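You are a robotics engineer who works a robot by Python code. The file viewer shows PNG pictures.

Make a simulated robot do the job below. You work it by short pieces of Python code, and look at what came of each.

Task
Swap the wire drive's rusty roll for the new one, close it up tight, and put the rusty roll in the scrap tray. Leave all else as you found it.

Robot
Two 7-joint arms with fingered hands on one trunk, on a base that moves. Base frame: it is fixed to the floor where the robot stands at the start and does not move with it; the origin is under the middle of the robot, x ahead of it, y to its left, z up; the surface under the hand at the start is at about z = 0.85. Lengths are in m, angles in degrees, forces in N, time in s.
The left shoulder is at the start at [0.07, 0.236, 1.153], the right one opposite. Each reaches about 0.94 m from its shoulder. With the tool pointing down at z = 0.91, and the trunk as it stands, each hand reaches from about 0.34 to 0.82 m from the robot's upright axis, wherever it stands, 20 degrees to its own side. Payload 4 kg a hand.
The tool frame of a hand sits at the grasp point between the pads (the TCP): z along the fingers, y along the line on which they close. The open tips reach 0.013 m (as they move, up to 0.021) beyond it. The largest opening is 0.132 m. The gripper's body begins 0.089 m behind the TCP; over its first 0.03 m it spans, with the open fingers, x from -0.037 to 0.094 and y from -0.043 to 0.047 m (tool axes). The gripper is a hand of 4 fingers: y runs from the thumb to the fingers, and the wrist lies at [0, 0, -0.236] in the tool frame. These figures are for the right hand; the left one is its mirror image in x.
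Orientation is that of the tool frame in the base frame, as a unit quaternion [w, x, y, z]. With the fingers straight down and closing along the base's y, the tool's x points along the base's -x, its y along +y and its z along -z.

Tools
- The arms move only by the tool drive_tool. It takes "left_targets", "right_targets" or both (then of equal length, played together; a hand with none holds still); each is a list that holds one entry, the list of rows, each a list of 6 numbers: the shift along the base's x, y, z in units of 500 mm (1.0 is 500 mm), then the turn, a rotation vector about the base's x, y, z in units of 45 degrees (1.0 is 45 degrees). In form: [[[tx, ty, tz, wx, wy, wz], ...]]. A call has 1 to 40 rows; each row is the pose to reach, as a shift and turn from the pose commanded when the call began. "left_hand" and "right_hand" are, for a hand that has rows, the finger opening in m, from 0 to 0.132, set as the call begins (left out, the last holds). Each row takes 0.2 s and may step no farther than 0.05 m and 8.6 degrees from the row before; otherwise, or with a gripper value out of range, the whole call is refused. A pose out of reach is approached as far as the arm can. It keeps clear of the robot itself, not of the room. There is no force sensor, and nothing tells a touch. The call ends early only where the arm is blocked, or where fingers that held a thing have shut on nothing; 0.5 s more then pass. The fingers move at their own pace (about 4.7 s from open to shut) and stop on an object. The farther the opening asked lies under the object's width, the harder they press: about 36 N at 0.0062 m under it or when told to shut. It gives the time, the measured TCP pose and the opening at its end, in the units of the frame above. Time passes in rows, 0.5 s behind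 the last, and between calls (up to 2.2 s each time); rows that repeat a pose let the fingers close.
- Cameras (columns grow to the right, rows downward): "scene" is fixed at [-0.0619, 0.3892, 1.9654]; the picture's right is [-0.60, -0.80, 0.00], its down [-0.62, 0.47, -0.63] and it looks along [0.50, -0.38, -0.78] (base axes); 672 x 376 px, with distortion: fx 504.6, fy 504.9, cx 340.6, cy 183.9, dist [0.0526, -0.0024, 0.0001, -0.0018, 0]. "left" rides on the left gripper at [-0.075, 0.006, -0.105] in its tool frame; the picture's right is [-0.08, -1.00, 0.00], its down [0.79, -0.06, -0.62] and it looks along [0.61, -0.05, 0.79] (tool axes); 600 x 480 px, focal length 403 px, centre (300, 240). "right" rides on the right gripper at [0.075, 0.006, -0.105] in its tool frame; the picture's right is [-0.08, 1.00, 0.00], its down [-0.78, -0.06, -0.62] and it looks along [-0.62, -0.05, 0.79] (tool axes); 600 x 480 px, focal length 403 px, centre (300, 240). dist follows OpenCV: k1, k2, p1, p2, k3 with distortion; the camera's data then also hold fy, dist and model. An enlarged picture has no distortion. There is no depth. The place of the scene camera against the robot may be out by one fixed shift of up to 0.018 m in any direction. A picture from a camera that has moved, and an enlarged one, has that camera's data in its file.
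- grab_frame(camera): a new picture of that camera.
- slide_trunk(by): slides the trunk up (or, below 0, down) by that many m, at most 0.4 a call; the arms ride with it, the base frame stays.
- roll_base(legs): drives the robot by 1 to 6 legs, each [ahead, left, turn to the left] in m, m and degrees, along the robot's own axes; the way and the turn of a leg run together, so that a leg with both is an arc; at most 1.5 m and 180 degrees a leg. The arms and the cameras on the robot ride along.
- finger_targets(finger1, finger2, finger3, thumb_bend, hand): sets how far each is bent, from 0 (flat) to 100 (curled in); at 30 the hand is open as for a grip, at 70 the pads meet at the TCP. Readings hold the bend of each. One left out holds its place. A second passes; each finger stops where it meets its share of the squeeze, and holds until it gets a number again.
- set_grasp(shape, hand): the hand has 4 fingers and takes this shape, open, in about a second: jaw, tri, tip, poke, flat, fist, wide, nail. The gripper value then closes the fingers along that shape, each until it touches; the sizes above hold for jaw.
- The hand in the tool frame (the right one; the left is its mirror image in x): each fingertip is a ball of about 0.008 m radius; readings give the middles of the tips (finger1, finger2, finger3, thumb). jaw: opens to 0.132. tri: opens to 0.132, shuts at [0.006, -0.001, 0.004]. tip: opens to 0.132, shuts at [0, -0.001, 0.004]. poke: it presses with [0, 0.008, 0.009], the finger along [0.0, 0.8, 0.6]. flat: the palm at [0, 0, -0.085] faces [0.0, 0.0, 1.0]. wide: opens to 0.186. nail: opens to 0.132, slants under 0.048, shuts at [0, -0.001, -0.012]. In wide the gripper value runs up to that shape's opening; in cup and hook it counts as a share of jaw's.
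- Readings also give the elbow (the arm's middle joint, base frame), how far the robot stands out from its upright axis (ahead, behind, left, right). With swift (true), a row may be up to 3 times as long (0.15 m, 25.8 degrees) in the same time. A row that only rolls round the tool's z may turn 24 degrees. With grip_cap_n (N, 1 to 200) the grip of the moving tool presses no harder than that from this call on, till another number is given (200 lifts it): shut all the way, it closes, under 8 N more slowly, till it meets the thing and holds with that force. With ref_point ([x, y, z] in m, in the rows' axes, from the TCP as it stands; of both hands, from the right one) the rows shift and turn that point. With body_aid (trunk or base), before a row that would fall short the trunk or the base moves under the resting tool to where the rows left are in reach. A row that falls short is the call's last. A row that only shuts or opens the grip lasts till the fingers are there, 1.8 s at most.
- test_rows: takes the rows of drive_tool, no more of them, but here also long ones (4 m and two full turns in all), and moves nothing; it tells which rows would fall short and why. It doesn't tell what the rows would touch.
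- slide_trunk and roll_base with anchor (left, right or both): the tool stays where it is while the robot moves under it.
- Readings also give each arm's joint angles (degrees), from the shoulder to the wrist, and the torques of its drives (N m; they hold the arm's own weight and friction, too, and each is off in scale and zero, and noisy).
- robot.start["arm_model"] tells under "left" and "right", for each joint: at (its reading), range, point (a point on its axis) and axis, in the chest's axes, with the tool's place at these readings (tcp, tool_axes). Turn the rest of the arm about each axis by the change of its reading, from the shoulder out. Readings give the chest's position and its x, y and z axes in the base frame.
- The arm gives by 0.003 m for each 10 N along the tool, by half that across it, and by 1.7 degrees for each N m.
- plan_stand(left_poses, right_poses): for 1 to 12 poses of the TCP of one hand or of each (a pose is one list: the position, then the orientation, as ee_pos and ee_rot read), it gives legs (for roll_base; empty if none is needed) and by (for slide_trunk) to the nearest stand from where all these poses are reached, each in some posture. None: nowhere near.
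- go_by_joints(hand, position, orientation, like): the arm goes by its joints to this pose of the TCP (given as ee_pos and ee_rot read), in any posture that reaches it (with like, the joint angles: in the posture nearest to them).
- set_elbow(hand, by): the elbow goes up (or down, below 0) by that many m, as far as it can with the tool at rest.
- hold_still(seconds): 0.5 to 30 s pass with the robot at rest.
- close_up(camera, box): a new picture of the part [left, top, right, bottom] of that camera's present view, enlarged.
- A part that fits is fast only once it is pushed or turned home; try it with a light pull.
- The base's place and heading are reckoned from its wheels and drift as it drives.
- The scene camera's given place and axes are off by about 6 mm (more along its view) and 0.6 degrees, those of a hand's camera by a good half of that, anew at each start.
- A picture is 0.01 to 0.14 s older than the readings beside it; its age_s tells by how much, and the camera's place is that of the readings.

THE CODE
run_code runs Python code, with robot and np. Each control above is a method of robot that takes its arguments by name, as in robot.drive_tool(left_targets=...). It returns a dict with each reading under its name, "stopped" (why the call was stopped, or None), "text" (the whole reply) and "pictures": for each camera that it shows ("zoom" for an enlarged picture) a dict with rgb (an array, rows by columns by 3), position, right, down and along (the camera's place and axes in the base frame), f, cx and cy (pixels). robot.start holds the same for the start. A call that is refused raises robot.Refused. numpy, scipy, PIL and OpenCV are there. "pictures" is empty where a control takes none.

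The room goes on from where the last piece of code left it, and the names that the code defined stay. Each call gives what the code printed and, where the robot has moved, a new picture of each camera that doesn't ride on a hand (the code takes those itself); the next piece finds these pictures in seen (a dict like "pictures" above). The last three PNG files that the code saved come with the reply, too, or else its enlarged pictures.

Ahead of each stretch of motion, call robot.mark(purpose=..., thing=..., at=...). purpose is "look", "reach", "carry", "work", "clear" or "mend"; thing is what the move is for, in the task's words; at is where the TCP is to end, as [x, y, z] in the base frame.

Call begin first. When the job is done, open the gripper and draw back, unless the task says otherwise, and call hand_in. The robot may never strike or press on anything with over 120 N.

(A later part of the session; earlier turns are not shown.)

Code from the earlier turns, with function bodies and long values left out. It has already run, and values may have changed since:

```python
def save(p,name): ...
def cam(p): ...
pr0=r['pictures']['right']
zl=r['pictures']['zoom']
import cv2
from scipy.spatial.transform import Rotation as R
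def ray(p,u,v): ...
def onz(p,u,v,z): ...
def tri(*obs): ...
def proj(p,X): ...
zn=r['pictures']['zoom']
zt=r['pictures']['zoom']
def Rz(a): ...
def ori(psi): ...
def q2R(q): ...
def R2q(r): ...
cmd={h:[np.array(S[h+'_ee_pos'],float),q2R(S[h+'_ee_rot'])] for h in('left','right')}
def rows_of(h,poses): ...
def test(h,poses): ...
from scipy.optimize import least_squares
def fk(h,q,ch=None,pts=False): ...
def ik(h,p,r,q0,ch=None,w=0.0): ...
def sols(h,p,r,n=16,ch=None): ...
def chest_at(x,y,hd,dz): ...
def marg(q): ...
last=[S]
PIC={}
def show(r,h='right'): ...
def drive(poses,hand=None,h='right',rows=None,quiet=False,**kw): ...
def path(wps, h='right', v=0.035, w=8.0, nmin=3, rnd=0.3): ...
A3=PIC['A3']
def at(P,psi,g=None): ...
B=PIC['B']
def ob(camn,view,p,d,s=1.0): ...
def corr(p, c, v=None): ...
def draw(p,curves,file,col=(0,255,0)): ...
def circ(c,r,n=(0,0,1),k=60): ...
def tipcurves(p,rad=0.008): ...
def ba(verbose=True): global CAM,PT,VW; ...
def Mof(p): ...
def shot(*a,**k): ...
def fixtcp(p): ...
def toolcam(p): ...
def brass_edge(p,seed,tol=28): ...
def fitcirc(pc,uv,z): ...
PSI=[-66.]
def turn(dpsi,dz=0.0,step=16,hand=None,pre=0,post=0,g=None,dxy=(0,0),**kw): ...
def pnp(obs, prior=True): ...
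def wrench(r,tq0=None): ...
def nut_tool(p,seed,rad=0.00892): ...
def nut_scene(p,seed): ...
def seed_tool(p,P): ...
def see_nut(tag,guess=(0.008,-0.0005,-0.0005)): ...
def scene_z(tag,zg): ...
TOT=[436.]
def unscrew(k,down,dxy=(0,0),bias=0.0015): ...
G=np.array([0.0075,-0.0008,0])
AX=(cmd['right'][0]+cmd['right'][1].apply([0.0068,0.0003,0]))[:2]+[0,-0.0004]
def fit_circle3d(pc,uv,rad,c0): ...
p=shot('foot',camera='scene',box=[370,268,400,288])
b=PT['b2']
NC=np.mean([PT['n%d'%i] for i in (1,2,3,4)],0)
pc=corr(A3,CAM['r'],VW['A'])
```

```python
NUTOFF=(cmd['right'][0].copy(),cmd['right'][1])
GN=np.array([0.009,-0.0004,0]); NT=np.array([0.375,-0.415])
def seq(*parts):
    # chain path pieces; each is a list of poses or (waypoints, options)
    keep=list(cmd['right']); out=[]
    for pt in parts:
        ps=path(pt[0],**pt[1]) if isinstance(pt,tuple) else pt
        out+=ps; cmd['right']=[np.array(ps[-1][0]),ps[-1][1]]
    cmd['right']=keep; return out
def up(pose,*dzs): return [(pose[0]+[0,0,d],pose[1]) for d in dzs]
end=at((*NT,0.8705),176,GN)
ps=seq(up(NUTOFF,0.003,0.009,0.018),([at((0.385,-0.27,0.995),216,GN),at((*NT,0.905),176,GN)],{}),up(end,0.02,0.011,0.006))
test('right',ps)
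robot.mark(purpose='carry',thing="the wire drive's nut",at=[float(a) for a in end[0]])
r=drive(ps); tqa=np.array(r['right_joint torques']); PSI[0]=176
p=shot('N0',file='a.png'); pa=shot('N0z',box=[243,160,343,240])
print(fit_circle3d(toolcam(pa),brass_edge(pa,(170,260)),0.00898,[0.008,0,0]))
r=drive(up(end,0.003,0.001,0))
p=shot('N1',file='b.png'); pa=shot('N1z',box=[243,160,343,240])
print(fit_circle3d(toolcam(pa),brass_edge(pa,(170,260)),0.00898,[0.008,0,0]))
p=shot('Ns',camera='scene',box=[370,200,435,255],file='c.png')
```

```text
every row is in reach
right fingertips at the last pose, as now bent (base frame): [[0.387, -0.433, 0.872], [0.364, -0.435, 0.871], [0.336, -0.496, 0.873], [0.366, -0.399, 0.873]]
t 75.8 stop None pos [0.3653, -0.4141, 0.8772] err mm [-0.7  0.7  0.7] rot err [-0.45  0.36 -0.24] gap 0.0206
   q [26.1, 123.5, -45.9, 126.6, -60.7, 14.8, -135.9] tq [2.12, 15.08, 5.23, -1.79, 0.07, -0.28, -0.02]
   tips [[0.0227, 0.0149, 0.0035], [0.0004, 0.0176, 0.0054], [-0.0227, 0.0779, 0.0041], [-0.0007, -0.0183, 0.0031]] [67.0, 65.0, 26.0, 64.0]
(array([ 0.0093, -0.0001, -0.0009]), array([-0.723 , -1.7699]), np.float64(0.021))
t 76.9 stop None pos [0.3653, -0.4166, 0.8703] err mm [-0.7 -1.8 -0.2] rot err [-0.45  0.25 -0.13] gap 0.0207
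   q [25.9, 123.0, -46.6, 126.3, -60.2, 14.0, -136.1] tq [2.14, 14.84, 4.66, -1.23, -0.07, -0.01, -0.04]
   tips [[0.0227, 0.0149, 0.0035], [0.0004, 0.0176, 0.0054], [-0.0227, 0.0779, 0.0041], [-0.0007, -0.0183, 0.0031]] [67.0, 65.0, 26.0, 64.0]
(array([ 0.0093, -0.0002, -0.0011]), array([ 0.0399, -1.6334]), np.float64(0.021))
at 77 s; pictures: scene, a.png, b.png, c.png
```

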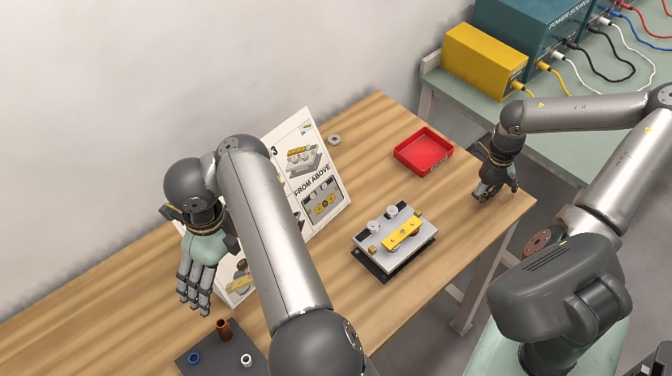

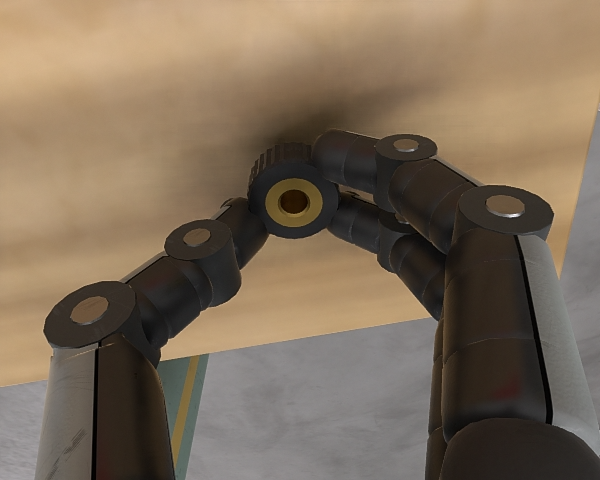

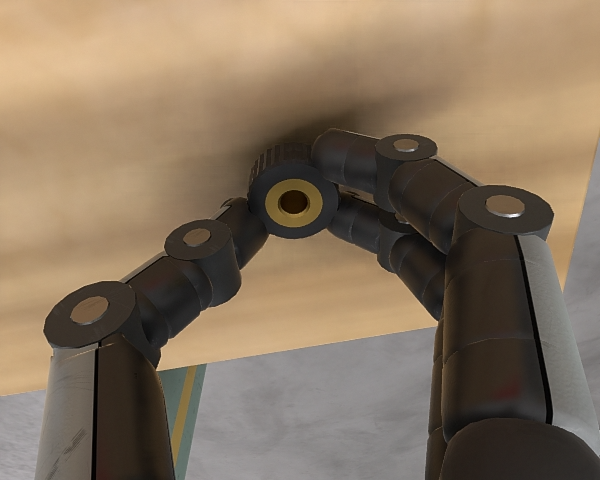

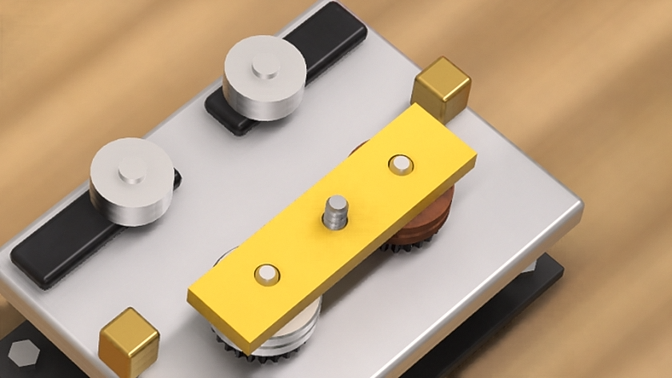

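```python
def force(r,tq0):
    J=wrench(r); w=np.array([.4,.4,.3,.3,.08,.08,.05]); return np.linalg.lstsq(J[:,:3]/w[:,None],(np.array(r['right_joint torques'])-tq0)/w,rcond=None)[0].round(1)
print('force by hand',force(last[0],tqa))
def edge_v(p,u,v0,v1):
    im=cv2.GaussianBlur(p['rgb'],(5,1),0).astype(float); s=(im[...,0]-im[...,2])[v0:v1,u]; g=np.abs(np.diff(s)); i=g.argmax(); k=np.arange(max(0,i-2),min(len(g),i+3)); return v0+0.5+(g[k]*k).sum()/g[k].sum()
def edge_u(p,v,u0,u1):
    q=dict(p); q['rgb']=np.ascontiguousarray(p['rgb'].transpose(1,0,2)); return edge_v(q,v,u0,u1)
N0=PIC['N0'];N1=PIC['N1']
eB=[(edge_u(B,v,40,95),v) for v in (10,100,200,280)]
e0=[(u,edge_v(N0,u,300,410)) for u in (20,250,330,410)]; e1=[(u,edge_v(N1,u,300,410)) for u in (20,250,330,410)]
print(eB,e0,e1)
for z in (0.846,0.849,0.852):
    XB=np.array([onz(corr(B,CAM['r'],VW['B']),u,v,z) for u,v in eB]); 
    X0=np.array([onz(corr(N0,CAM['r']),u,v,z) for u,v in e0]); X1=np.array([onz(corr(N1,CAM['r']),u,v,z) for u,v in e1])
    k=-0.0915
    print(z,XB[:,0]-k*XB[:,1],X0[:,0]-k*X0[:,1],X1[:,0]-k*X1[:,1])
p=shot('Nt',camera='scene',box=[455,160,525,215],file='a.png')
```

```text
force by hand [-1.1  0.6 -0.4]
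[(np.float64(52.78169014084507), 10), (np.float64(62.269230769230774), 100), (np.float64(72.33561643835617), 200), (np.float64(80.47142857142856), 280)] [(20, np.float64(383.42424242424244)), (250, np.float64(345.91269841269843)), (330, np.float64(332.94776119402985)), (410, np.float64(319.86764705882354))] [(20, np.float64(392.67808219178085)), (250, np.float64(355.74242424242425)), (330, np.float64(342.78169014084506)), (410, np.float64(330.1338028169014))]
0.846 [0.237  0.2371 0.2369 0.2367] [0.2317 0.2312 0.231  0.2309] [0.2313 0.231  0.231  0.2307]
0.849 [0.2385 0.2386 0.2384 0.2382] [0.2354 0.235  0.2348 0.2347] [0.2352 0.2349 0.2349 0.2346]
0.852 [0.24   0.2401 0.2398 0.2397] [0.2391 0.2387 0.2385 0.2384] [0.2391 0.2388 0.2388 0.2385]
at 77 s; pictures: a.png
```

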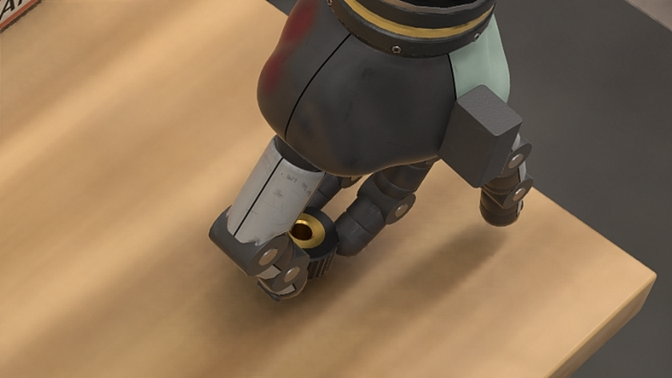

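```python
NUTSET=(cmd['right'][0].copy(),cmd['right'][1])
robot.mark(purpose='clear',thing="the wire drive's nut",at=[0.366,-0.415,0.92])
r=drive([NUTSET],hand=0.044)
pa=shot('N2z',box=[243,160,343,240]); print(fit_circle3d(toolcam(pa),brass_edge(pa,(170,260)),0.00898,[0.008,0,0]))
r=drive(up(NUTSET,0.008,0.025,0.045,0.055),hand=0.09,quiet=True)
p=shot('N3',file='a.png')
BC=(PT['pinL']+PT['pinR'])/2; d=PT['pinR']-PT['pinL']; YAW=90+np.degrees(np.arctan2(d[0],-d[1])); print(BC,YAW)
robot.mark(purpose='reach',thing="the wire drive's yellow bar",at=[0.39,-0.12,0.942])
r=robot.set_grasp(shape='jaw',hand='right'); last[0]=r
GJ=np.array([0,-0.0005,0])
r=drive(path([at((0.378,-0.32,0.99),150,GJ),at((0.3895,-0.17,0.99),108,GJ),at((0.3895,-0.1204,0.975),YAW,GJ)],v=0.03),hand=0.05); PSI[0]=YAW
p=shot('J',file='b.png'); p=shot('J1',box=[170,10,420,210],file='c.png')
```

```text
t 78.3 stop None pos [0.365, -0.4165, 0.8698] err mm [-1.  -1.7 -0.7] rot err [-0.44  0.47 -0.24] gap 0.044
   q [25.8, 122.9, -46.6, 126.3, -60.2, 14.0, -136.1] tq [1.99, 14.85, 5.26, -1.84, 0.0, -0.2, -0.04]
   tips [[0.024, 0.0303, 0.0047], [-0.0001, 0.0293, 0.0052], [-0.0235, 0.0989, -0.0085], [-0.0004, -0.0323, 0.0039]] [57.0, 57.0, 5.0, 57.0]
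(array([ 0.0093, -0.0005, -0.0016]), array([ 0.4865, -0.7376]), np.float64(0.021))
[ 0.39   -0.1204  0.9421] 95.23528397722667
t 83.5 stop None pos [0.3882, -0.1227, 0.9763] err mm [-0.8 -2.3  1.3] rot err [ 0.22  0.42 -0.45] gap 0.0493
   q [-21.7, 135.4, 33.3, 133.9, -60.4, 30.9, -0.9] tq [9.98, 6.84, 4.47, -3.72, 0.11, -0.16, 0.0]
   tips [[0.0226, 0.032, 0.0048], [0.0003, 0.0327, 0.0044], [-0.0234, 0.0325, 0.005], [0.0001, -0.0346, 0.004]] [55.0, 55.0, 55.0, 55.0]
at 84 s; pictures: scene, a.png, b.png, c.png
```

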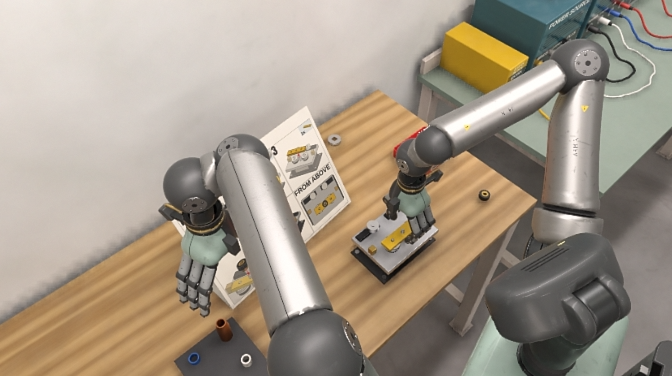

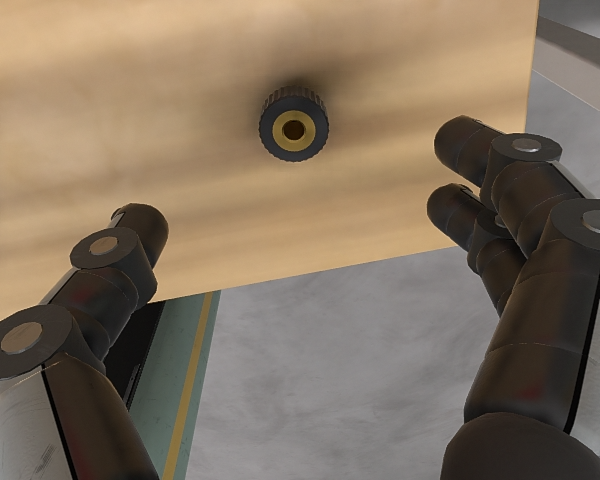

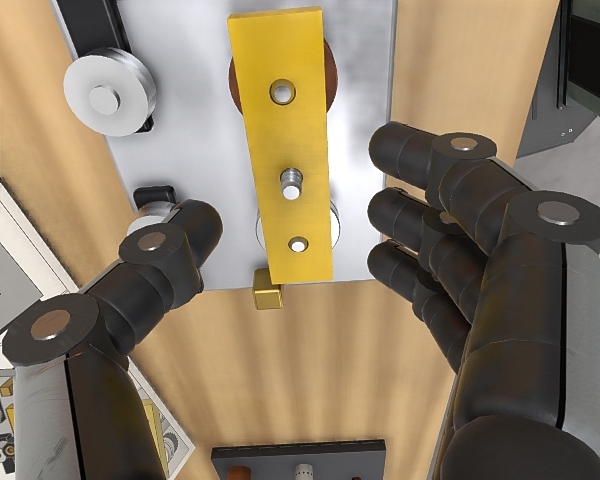

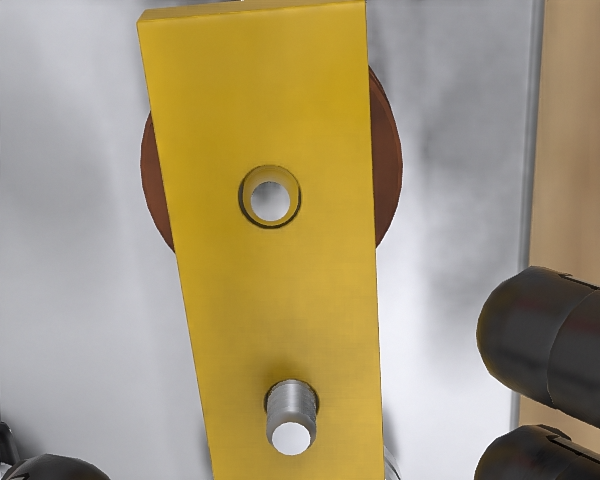

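```python
Jp=PIC['J'];J1=PIC['J1']
J2=shot('J2',box=[235,200,360,300]); J3=shot('J3',box=[215,0,355,112])
t,rr=pnp([(J1,'pinR',270,201),(J1,'c4',138,24),(Jp,'pinL',298,246),(Jp,'c1',271,284),(Jp,'c2',332,281),(Jp,'c3',323,10)])
def world(p,t,rr):
    q=toolcam(p); q.update(position=t+rr.apply(q['position']),right=rr.apply(q['right']),down=rr.apply(q['down']),along=rr.apply(q['along'])); return q
w=world(J1,t,rr); w3=world(J3,t,rr); w2=world(J2,t,rr)
print('stud top',tri((w,291,438),(corr(PIC['Ns'],CAM['s']),337,203)))
print([onz(w,291,438,z) for z in (0.95,0.952)])
zb=PT['c1'][2]; pr=PT['pinR'].copy(); pr[2]=zb; pl=PT['pinL'].copy(); pl[2]=zb
rect=np.array([PT[k] for k in ('c1','c2','c3','c4','c1')])
cv=[circ(pr,0.005),circ(pl,0.005),rect,rect-[0,0,0.006],circ(pr-[0,0,0.007],0.02),circ(pl-[0,0,0.007],0.02)]
draw(w3,cv,'a.png'); draw(w2,cv,'b.png')
draw(corr(zl,CAM['l']),cv+[circ(pl-[0,0,0.019],0.02)],'c.png')
```

```text
pnp tcp [ 0.388  -0.122   0.9749] minus read [-0.2  0.7 -1.4] minus cmd [-1.  -1.5 -0.1] rot [-0.02 -0.    0.17] res 1.8
stud top (array([ 0.3901, -0.1204,  0.9514]), [0.0, 0.0])
[array([ 0.3901, -0.1195,  0.95  ]), array([ 0.3901, -0.1208,  0.952 ])]
at 84 s; pictures: a.png, b.png, c.png
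```

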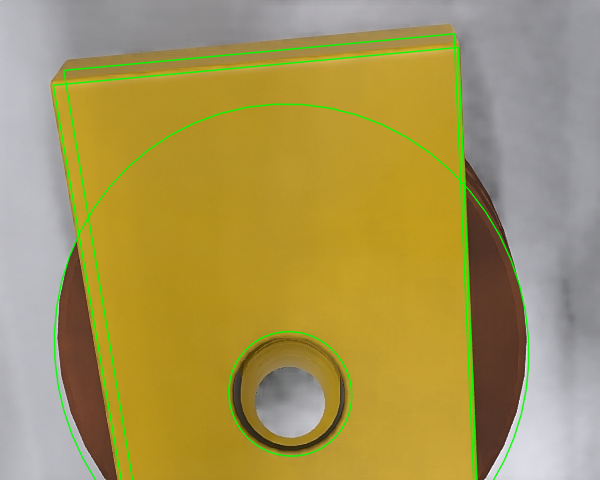

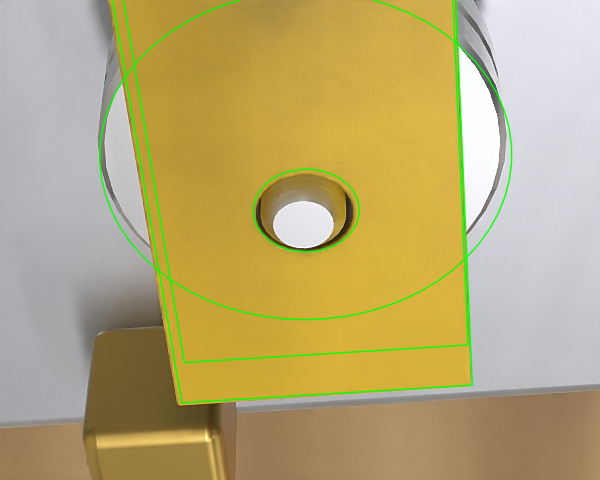

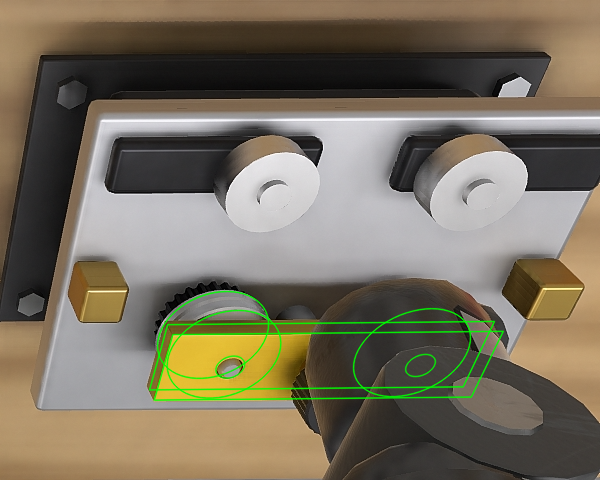

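```python
OFF=np.array([0.001,0.0015,0.0002])
gb=at(np.r_[BC[:2],0.9413]+OFF,YAW+0.3,GJ); PSI[0]=YAW+0.3
r=drive(path([gb],v=0.015),hand=0.042)
K0=shot('K0',file='a.png')
r=drive([gb,gb],hand=0.015,grip_cap_n=15)
K1=shot('K1',file='b.png')
p=shot('Ks',camera='scene',box=[370,200,435,255],file='c.png')
```

```text
t 85.0 stop None pos [0.39, -0.1228, 0.9408] err mm [-0.5 -3.8 -0.7] rot err [ 0.22  0.42 -0.59] gap 0.0423
   q [-26.4, 135.3, 31.7, 134.6, -57.8, 25.1, -0.3] tq [10.29, 7.36, 4.74, -2.87, 0.14, -0.18, -0.01]
   tips [[0.0229, 0.0291, 0.0046], [-0.0002, 0.0282, 0.0046], [-0.023, 0.0287, 0.0045], [0.0001, -0.0305, 0.0027]] [57.0, 57.0, 58.0, 57.0]
t 86.3 stop None pos [0.3888, -0.1223, 0.9414] err mm [-1.7 -3.3 -0.1] rot err [ 0.22  0.42 -0.59] gap 0.0278
   q [-26.4, 135.4, 31.8, 134.6, -57.7, 25.2, -0.2] tq [10.6, 7.29, 4.41, -4.0, 0.01, -0.56, -0.07]
   tips [[0.0228, 0.0228, 0.0051], [-0.0007, 0.0209, 0.0049], [-0.0229, 0.0212, 0.0054], [0.0001, -0.0224, 0.0036]] [62.0, 62.0, 62.0, 62.0]
at 86 s; pictures: scene, a.png, b.png, c.png
```

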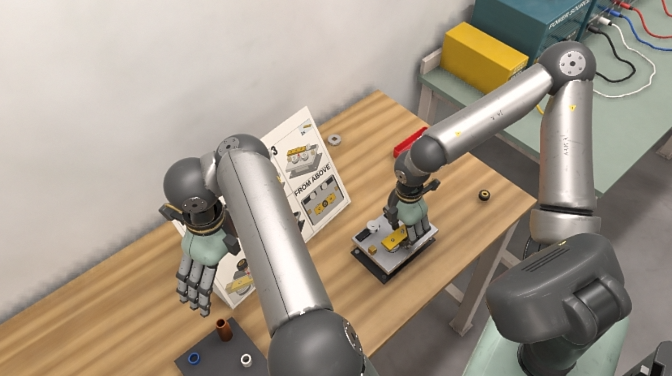

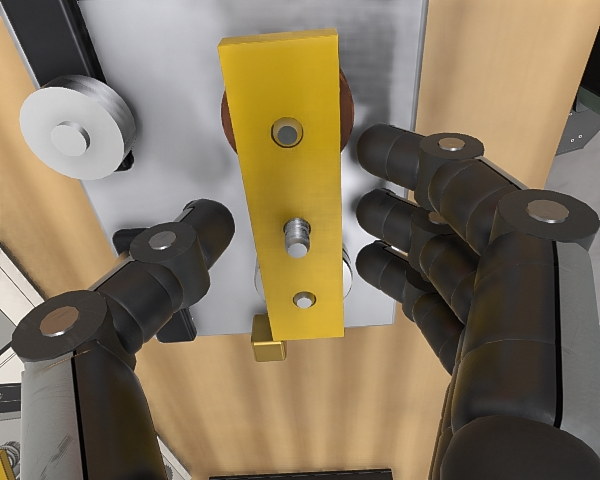

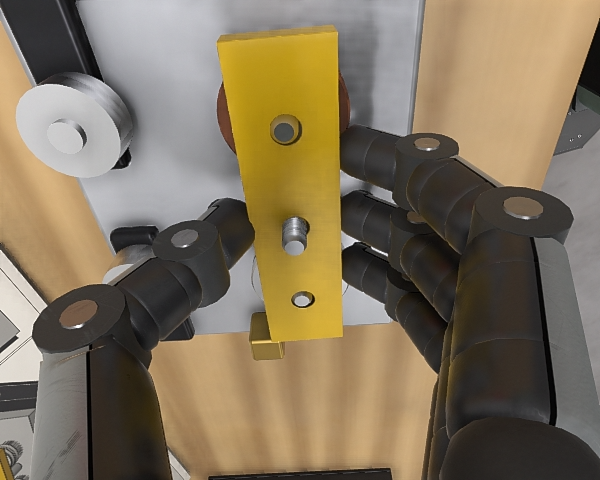

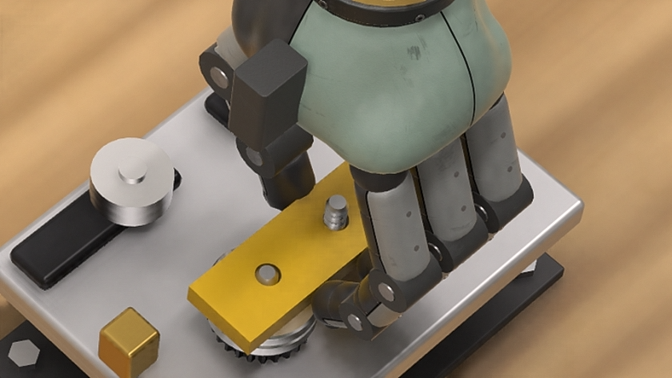

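```python
def bar_pose(p,x0=None,L=0.116,W=0.030,file=None):
    # pose of the bar's top face in the tool frame, from its long edges and far end
    pc=toolcam(p); im=cv2.GaussianBlur(p['rgb'],(3,3),0).astype(np.float32); Y=((im[...,0]+im[...,1])/2-im[...,2])/(im.sum(2)/3+30)
    x=np.array([0,0,0.001,0,0,0.]) if x0 is None else np.array(x0,float)
    Cn=np.array([[L/2,-W/2,0],[L/2,W/2,0],[-L/2,W/2,0],[-L/2,-W/2,0]])
    pts=[];nr=[]
    for s in np.linspace(-0.055,0.055,30): pts+=[[s,W/2,0],[s,-W/2,0]]; nr+=[[0,1,0],[0,-1,0]]
    for s in np.linspace(-0.006,0.013,10): pts+=[[-L/2,s,0]]; nr+=[[-1,0,0]]
    for s in np.linspace(-0.012,0.012,10): pts+=[[L/2,s,0.008]]; nr+=[[1,0,0]]
    pts=np.array(pts);nr=np.array(nr,float);tg=np.cross(nr,[0,0,1])
    T=lambda x,P: R.from_rotvec(x[3:]).apply(P)+x[:3]
    for rng_ in (12,5,3):
        uv=proj(pc,T(x,pts)); tt=proj(pc,T(x,pts+tg*1e-3))-uv; n=np.c_[tt[:,1],-tt[:,0]]; n/=np.linalg.norm(n,axis=1)[:,None]
        n*=np.sign(((proj(pc,T(x,pts+nr*1e-3))-uv)*n).sum(1))[:,None]
        s=np.arange(-rng_,rng_+.01,0.25); g=uv[:,None]+s[None,:,None]*n[:,None]
        v=cv2.remap(Y,g[...,0].astype(np.float32),g[...,1].astype(np.float32),cv2.INTER_LINEAR); d=-np.gradient(v,axis=1)
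        d=np.clip(d-0.6*d.max(1,keepdims=True),0,None)+1e-12; e=uv+((d*s).sum(1)/d.sum(1))[:,None]*n
        so=least_squares(lambda x:((proj(pc,T(x,pts))-e)*n).sum(1),x,x_scale=[.001]*3+[.02]*3,loss='cauchy',f_scale=0.4); x=so.x
    print('bar in tool',(x[:3]*1000).round(1),np.degrees(x[3:]).round(2),'res',np.median(np.abs(so.fun)).round(2))
    if file: draw(pc,[T(x,Cn[[0,1,2,3,0]])]+[T(x,circ([a,0,0],0.00465)) for a in (-.034,0,.034)],file)
    return x
bx0=bar_pose(K0); bx1=bar_pose(K1)
PT['stud']=np.array([0.3900,-0.1204,0.9514])
t,rr=pnp([(K1,'pinR',285,131),(K1,'pinL',301,301),(K1,'stud',295,247),(K1,'idlR',64,136)])
BARON=(cmd['right'][0].copy(),cmd['right'][1])
BT=np.array([0.415,-0.305])
robot.mark(purpose='carry',thing="the wire drive's yellow bar",at=[0.415,-0.305,0.863])
r=drive(up(BARON,0.002,0.006,0.012,0.019,0.027,0.034))
K2=shot('K2'); bx2=bar_pose(K2,bx1,file='a.png')
p=shot('K2s',camera='scene',box=[370,200,435,255],file='c.png')
```

```text
bar in tool [-1.6 -0.3  1.1] [ 0.13 -0.24 -0.09] res 0.24
bar in tool [-0.5 -0.3 -0.6] [2.32 0.14 0.25] res 0.29
pnp tcp [ 0.3893 -0.1205  0.9403] minus read [ 0.5  1.8 -1.1] minus cmd [-1.2 -1.5 -1.2] rot [ 0.01 -0.    0.09] res 1.7
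t 88.0 stop None pos [0.389, -0.1206, 0.9765] err mm [-1.5 -1.6  1. ] rot err [ 0.22  0.42 -0.59] gap 0.0269
   q [-21.6, 135.8, 32.9, 133.5, -59.9, 31.1, -1.1] tq [10.69, 7.11, 4.51, -3.96, -0.05, -0.07, -0.09]
   tips [[0.0227, 0.0211, 0.0043], [-0.0007, 0.0209, 0.0049], [-0.0229, 0.0212, 0.0054], [0.0001, -0.0224, 0.0036]] [62.0, 63.0, 63.0, 62.0]
bar in tool [-0.1 -0.5 -0.9] [1.44 0.19 0.21] res 0.25
at 88 s; pictures: scene, a.png, c.png
```

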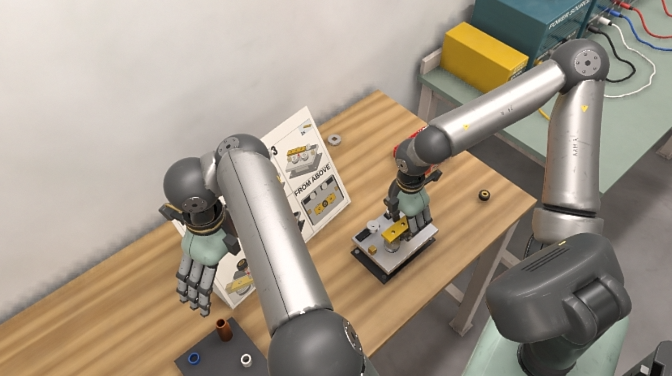

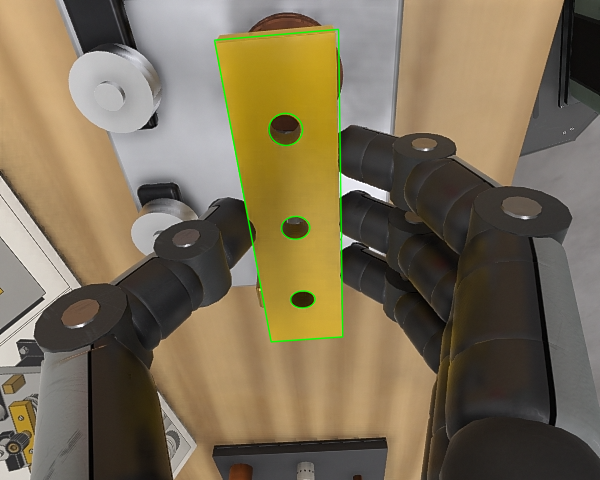

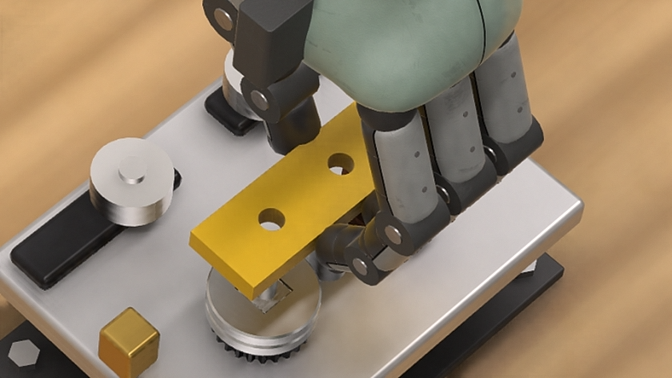

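```python
end=at((*BT,0.863),YAW+0.3,GJ)
ps=seq(([at((0.412,-0.29,0.972),YAW+0.3,GJ),at((*BT,0.90),YAW+0.3,GJ)],{'v':0.03}),up(end,0.022,0.011,0.004,0.001,0))
r=drive(ps); L0=shot('L0'); bx=bar_pose(L0,bx2,file='a.png')
robot.mark(purpose='clear',thing="the wire drive's yellow bar",at=[0.415,-0.305,0.90])
r=drive([end],hand=0.046); BARSET=end
L1=shot('L1'); bx=bar_pose(L1,bx+[0,0,0.005,0,0,0],file='b.png')
```

```text
t 91.5 stop None pos [0.4137, -0.3069, 0.8647] err mm [-0.8 -1.9  1.7] rot err [ 0.23  0.25 -0.59] gap 0.027
   q [-3.5, 114.5, -9.6, 127.1, -64.7, 11.9, -36.8] tq [5.51, 13.17, 4.0, -1.56, 0.02, -0.4, -0.08]
   tips [[0.0227, 0.0211, 0.0043], [-0.0007, 0.0209, 0.0049], [-0.0229, 0.0212, 0.0054], [0.0001, -0.0224, 0.0036]] [63.0, 63.0, 63.0, 62.0]
bar in tool [-0.3 -0.6 -1.9] [1.77 0.63 0.08] res 0.23
t 93.6 stop None pos [0.4148, -0.3064, 0.8632] err mm [ 0.3 -1.4  0.2] rot err [ 0.22  0.42 -0.59] gap 0.0399
   q [-3.7, 114.5, -9.5, 126.9, -64.7, 12.0, -36.9] tq [5.4, 13.97, 4.23, -0.91, -0.19, 0.05, -0.04]
   tips [[0.0233, 0.0282, 0.0054], [0.0009, 0.0276, 0.0055], [-0.0227, 0.0277, 0.0051], [0.0005, -0.0263, 0.0033]] [58.0, 58.0, 58.0, 59.0]
bar in tool [0.  2.3 2.9] [ 1.32  1.04 -0.13] res 0.3
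at 94 s; pictures: scene, a.png, b.png
```

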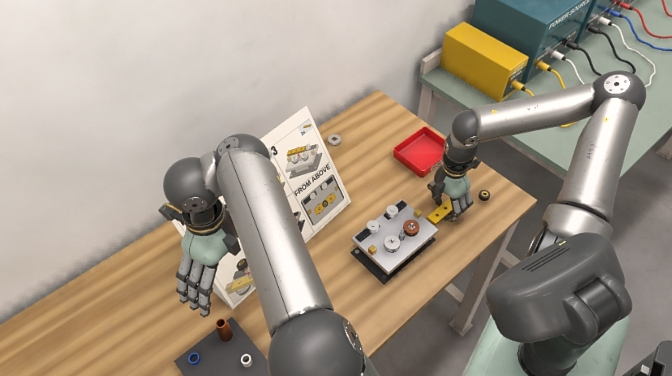

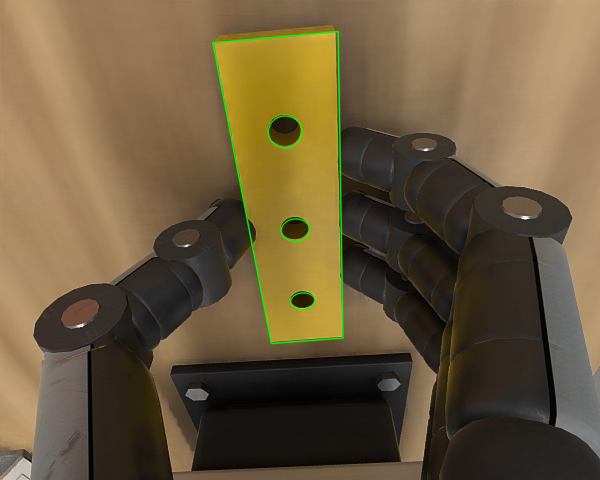

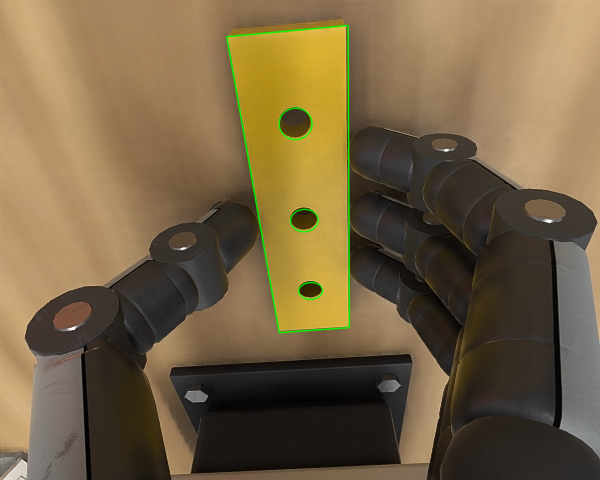

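```python
Ms=shot('Ms',camera='scene',box=[378,210,428,254],file='c.png')
PR=PT['pinR'][:2].copy()
robot.mark(purpose='reach',thing="the rusty roll",at=[0.393,-0.154,0.93])
pre=at(np.r_[PR,0.972]+OFF,YAW+0.3,GJ)
ps=seq(up(BARSET,0.006,0.02),([at((0.413,-0.30,0.972),YAW+0.3,GJ),at((0.40,-0.21,0.98),YAW+0.3,GJ),pre],{'v':0.03}))
r=drive(ps,hand=0.052)
M0=shot('M0',file='a.png'); M1=shot('M1',box=[225,115,355,219],file='b.png')
```

```text
t 96.4 stop None pos [0.3935, -0.1527, 0.9713] err mm [-0.1  0.2 -0.9] rot err [ 0.06  0.41 -0.59] gap 0.0518
   q [-16.1, 134.5, 24.2, 134.3, -58.6, 30.4, -6.2] tq [9.92, 7.7, 3.93, -3.89, 0.02, -0.11, -0.08]
   tips [[0.0229, 0.0345, 0.0061], [-0.0003, 0.0338, 0.005], [-0.0231, 0.0342, 0.005], [0.0001, -0.0361, 0.0044]] [54.0, 54.0, 54.0, 55.0]
at 96 s; pictures: scene, c.png, a.png, b.png
```

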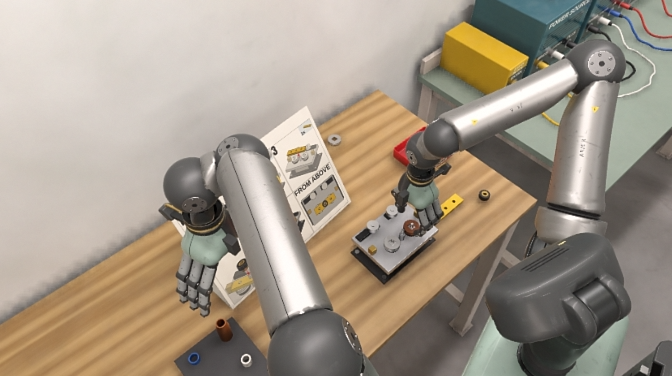

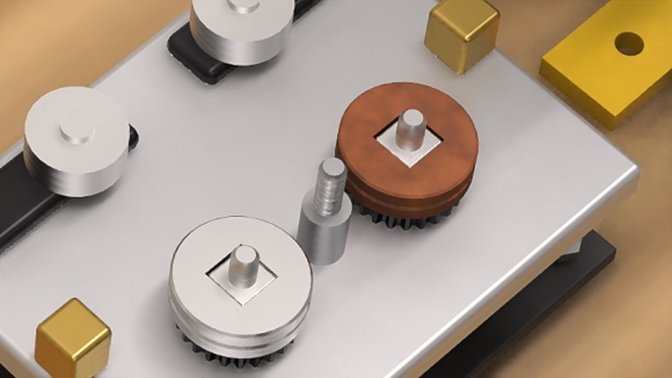

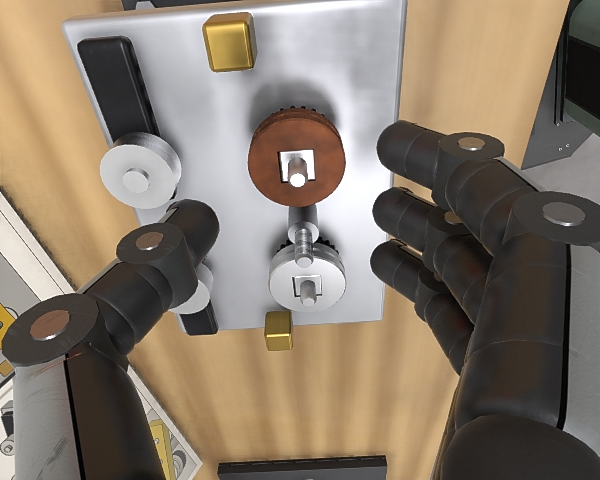

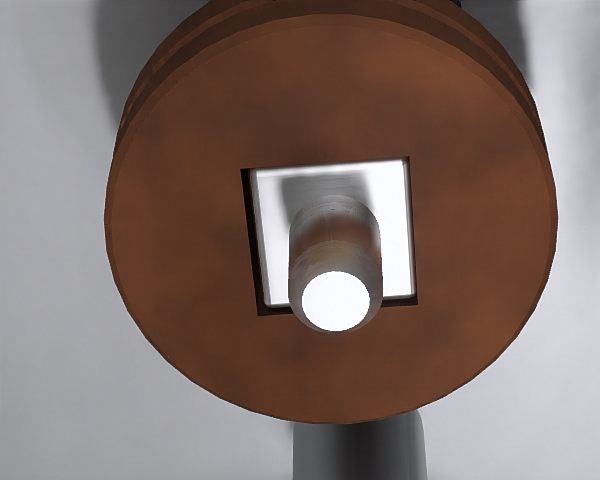

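```python
t,rr=pnp([(M1,'pinR',336,301),(M0,'stud',304.5,262),(M0,'pinL',309,300),(M0,'idlR',135,181)])
w=world(M1,t,rr); w0=world(M0,t,rr); msc=corr(Ms,CAM['s'])
sq=[]
for a,b in (((240,169),(408,105)),((410,156),(444,140)),((418,305),(409,169)),((257,317),(373,136))):
    X=tri((w,*a),(msc,*b)); print(X); sq.append(onz(w,*a,0.931))
sq=np.array(sq); print(sq.mean(0),[ (np.linalg.norm(sq[i]-sq[i-1]).round(4),np.degrees(np.arctan2(*(sq[i]-sq[i-1])[[1,0]])).round(1)) for i in range(4)])
s2=np.array([onz(w,*a,0.9295) for a in ((250,169),(408,158),(416,297),(265,308))]); print(s2.mean(0),[np.linalg.norm(s2[i]-s2[i-1]).round(4) for i in range(4)])
print('dia',np.linalg.norm(onz(w,105,215,0.930)-onz(w,558,215,0.930)))
cv=[circ([*PR,z],0.02) for z in (0.931,0.919)]+[circ([*BC[:2],z],0.007) for z in (0.932,0.911)]
draw(msc,cv,'a.png'); draw(w0,cv,'b.png')
print('brass',[onz(w0,*a,0.931) for a in ((204,27),(250,24),(253,68),(212,72))])
```

```text
pnp tcp [ 0.3935 -0.1534  0.9708] minus read [ 0.  -0.7 -0.5] minus cmd [-0.1 -0.5 -1.4] rot [0.05 0.01 0.06] res 2.0
(array([ 0.4015, -0.1614,  0.9324]), [0.0003, 0.0003])
(array([ 0.3869, -0.1622,  0.9313]), [0.0002, 0.0002])
(array([ 0.3857, -0.1476,  0.9312]), [0.0001, 0.0001])
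(array([ 0.4001, -0.1467,  0.9317]), [0.0, 0.0])
[ 0.3934 -0.1542  0.931 ] [(np.float64(0.0146), np.float64(-85.4)), (np.float64(0.0147), np.float64(-174.9)), (np.float64(0.0146), np.float64(94.7)), (np.float64(0.0147), np.float64(5.2))]
[ 0.3931 -0.1538  0.9295] [np.float64(0.0138), np.float64(0.0138), np.float64(0.0137), np.float64(0.0138)]
dia 0.03992980143060216
brass [array([ 0.4242, -0.2051,  0.931 ]), array([ 0.409 , -0.2062,  0.931 ]), array([ 0.4089, -0.1924,  0.931 ]), array([ 0.4233, -0.191 ,  0.931 ])]
at 96 s; pictures: a.png, b.png
```

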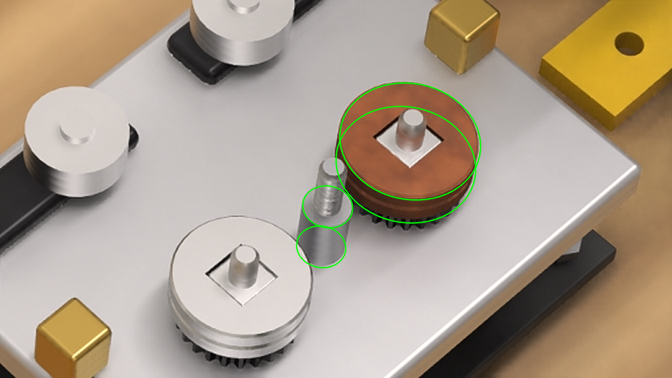

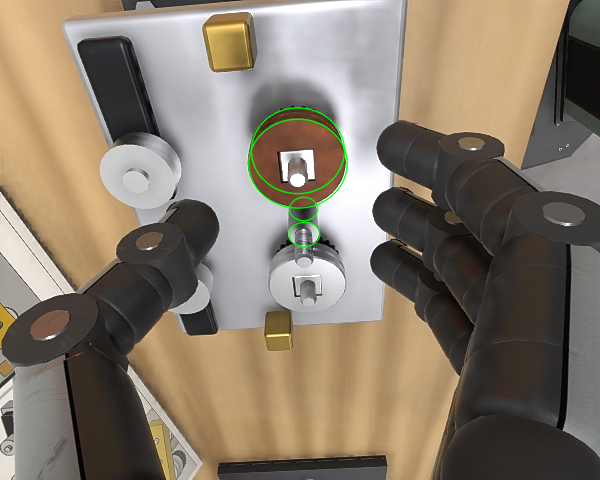

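```python
OFF=np.array([0.0004,0.0010,0.0010])
gr=at(np.r_[PR,0.9312]+OFF,YAW+0.3,GJ)
r=drive(path([gr],v=0.015))
O0=shot('O0',file='a.png')
r=drive([gr,gr],hand=0.008,grip_cap_n=15)
O1=shot('O1',file='b.png'); O1z=shot('O1z',box=[220,160,380,288],file='c.png')
```

```text
t 97.7 stop None pos [0.3922, -0.1554, 0.9311] err mm [-0.8 -2.  -1.1] rot err [ 0.22  0.42 -0.59] gap 0.0518
   q [-21.3, 133.6, 22.5, 135.5, -55.9, 23.5, -5.5] tq [10.48, 8.45, 4.34, -2.64, 0.1, -0.2, -0.01]
   tips [[0.0229, 0.0345, 0.0061], [-0.0003, 0.0338, 0.005], [-0.0231, 0.0342, 0.005], [0.0001, -0.0361, 0.0044]] [54.0, 54.0, 54.0, 55.0]
t 99.3 stop None pos [0.3933, -0.1551, 0.9317] err mm [ 0.3 -1.7 -0.5] rot err [ 0.31  0.34 -0.59] gap 0.0287
   q [-21.4, 133.6, 22.5, 135.4, -55.9, 23.4, -5.5] tq [9.12, 8.28, 3.97, -1.4, -0.1, 0.73, -0.03]
   tips [[0.0234, 0.0174, 0.0041], [0.0, 0.0288, 0.0063], [-0.023, 0.015, 0.0028], [-0.0002, -0.0241, 0.004]] [66.0, 58.0, 66.0, 61.0]
at 99 s; pictures: scene, a.png, b.png, c.png
```

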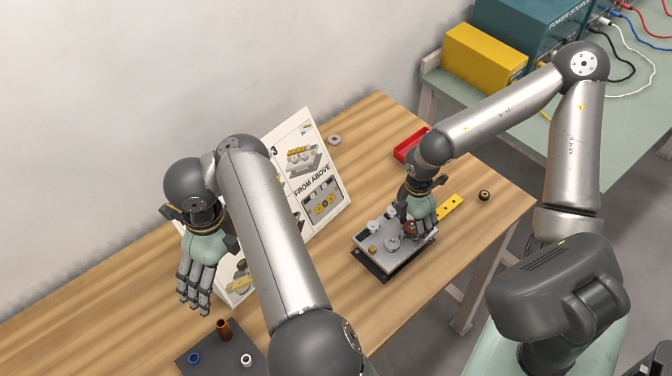

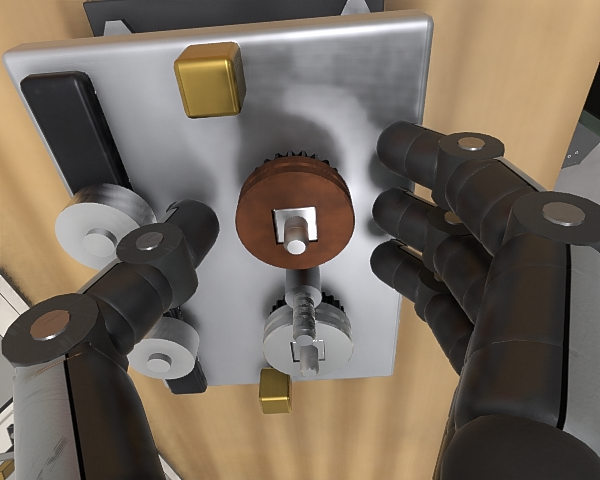

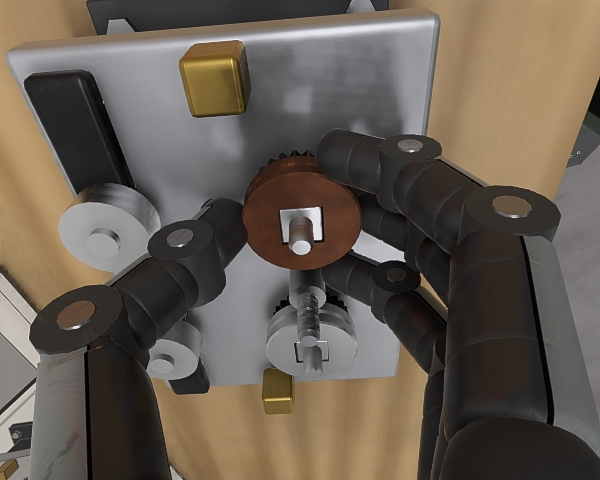

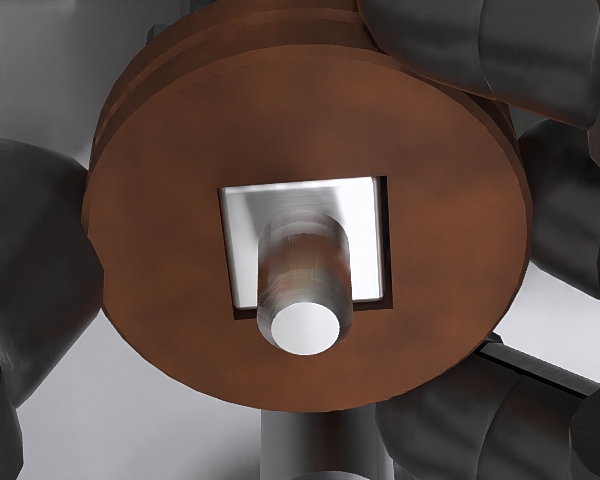

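```python
ROLLON=gr
ztc=corr(zt,CAM['s']); p0c=corr(pr0,CAM['r'],VW['0'])
TR=[tri((ztc,*a),(p0c,*b)) for a,b in (((156,165),(353,208)),((334,39),(218,226)),((506,159),(182,120)),((322,295),(340,88)))]
for a in TR: print(a)
TC=np.mean([a[0] for a in TR],0); print(TC)
robot.mark(purpose='carry',thing="the rusty roll (to the scrap tray)",at=[float(TC[0]),float(TC[1]),0.868])
r=drive(up(gr,0.002,0.006,0.012,0.020,0.030,0.038))
O2=shot('O2',file='a.png'); O2z=shot('O2z',box=[220,160,380,288],file='b.png'); Os=shot('Os',camera='scene',box=[378,210,428,254],file='c.png')
```

```text
(array([ 0.6467, -0.3195,  0.8829]), [0.0, 0.0])
(array([ 0.6668, -0.4602,  0.87  ]), [0.0, 0.0])
(array([ 0.5483, -0.4665,  0.8763]), [0.0, 0.0])
(array([ 0.5328, -0.3295,  0.8811]), [0.0024, 0.0024])
[ 0.5986 -0.3939  0.8776]
t 100.9 stop None pos [0.3909, -0.1562, 0.9713] err mm [-2.1 -2.8  1.1] rot err [ 0.15  0.33 -0.59] gap 0.0281
   q [-15.6, 134.2, 23.6, 134.6, -58.5, 30.2, -6.4] tq [8.95, 7.96, 4.25, -3.78, -0.02, -0.1, -0.08]
   tips [[0.0234, 0.0174, 0.0041], [0.0, 0.0288, 0.0063], [-0.023, 0.015, 0.0028], [-0.0002, -0.0241, 0.004]] [66.0, 58.0, 66.0, 61.0]
at 101 s; pictures: scene, a.png, b.png, c.png
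```

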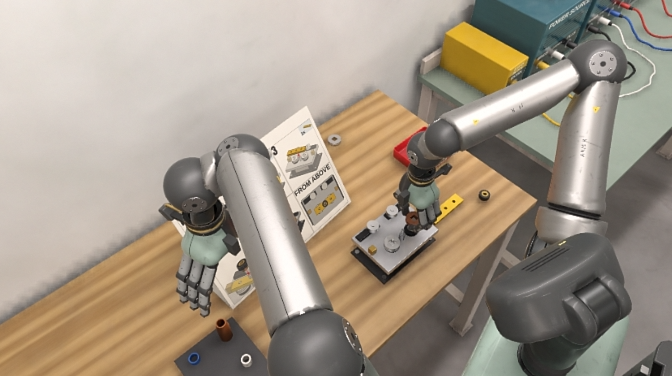

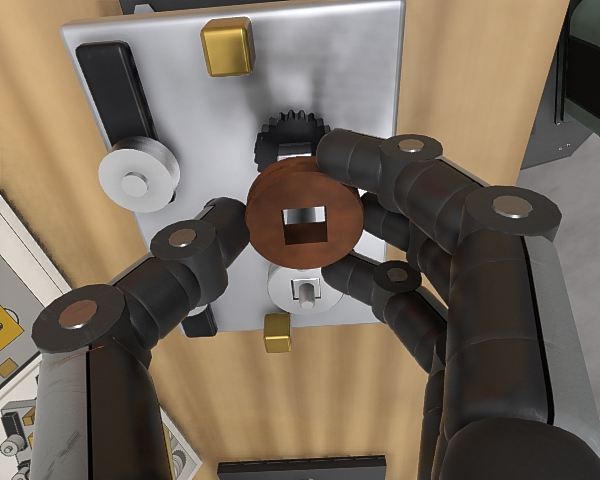

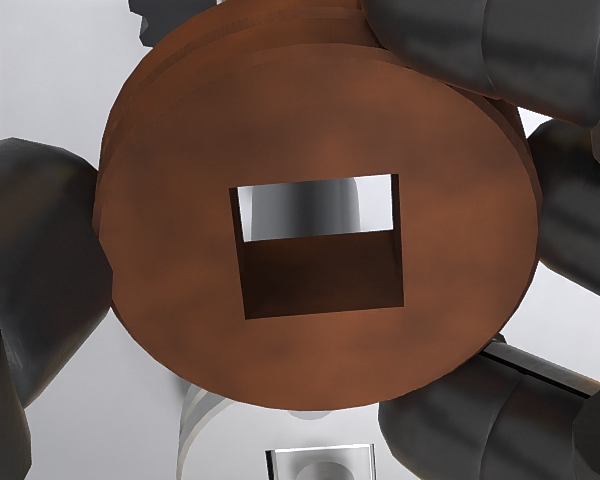

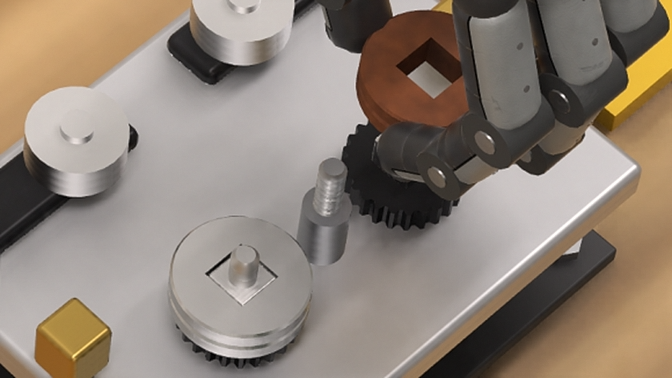

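```python
ps=path([at((0.46,-0.24,0.985),65,GJ),at((0.596,-0.391,0.925),6,GJ)])
test('right',ps+[at((0.596,-0.391,0.868),6,GJ)])
r=drive(ps); PSI[0]=6
T0=shot('T0',file='a.png'); Ts=shot('Ts',camera='scene',box=[395,215,428,243],file='b.png')
```

```text
every row is in reach
right fingertips at the last pose, as now bent (base frame): [[0.571, -0.379, 0.863], [0.592, -0.365, 0.861], [0.616, -0.375, 0.865], [0.597, -0.416, 0.863]]
t 104.1 stop None pos [0.5959, -0.3944, 0.9248] err mm [-0.  -3.9 -0.2] rot err [ 0.02 -0.34 -0.04] gap 0.0277
   q [-33.8, 126.3, 9.2, 80.1, -64.4, 33.8, 26.0] tq [14.85, 14.24, 5.16, -4.07, 0.12, -0.21, 0.0]
   tips [[0.0234, 0.0174, 0.0041], [0.0, 0.0288, 0.0063], [-0.023, 0.015, 0.0028], [-0.0002, -0.0241, 0.004]] [66.0, 57.0, 66.0, 61.0]
at 104 s; pictures: scene, a.png, b.png
```

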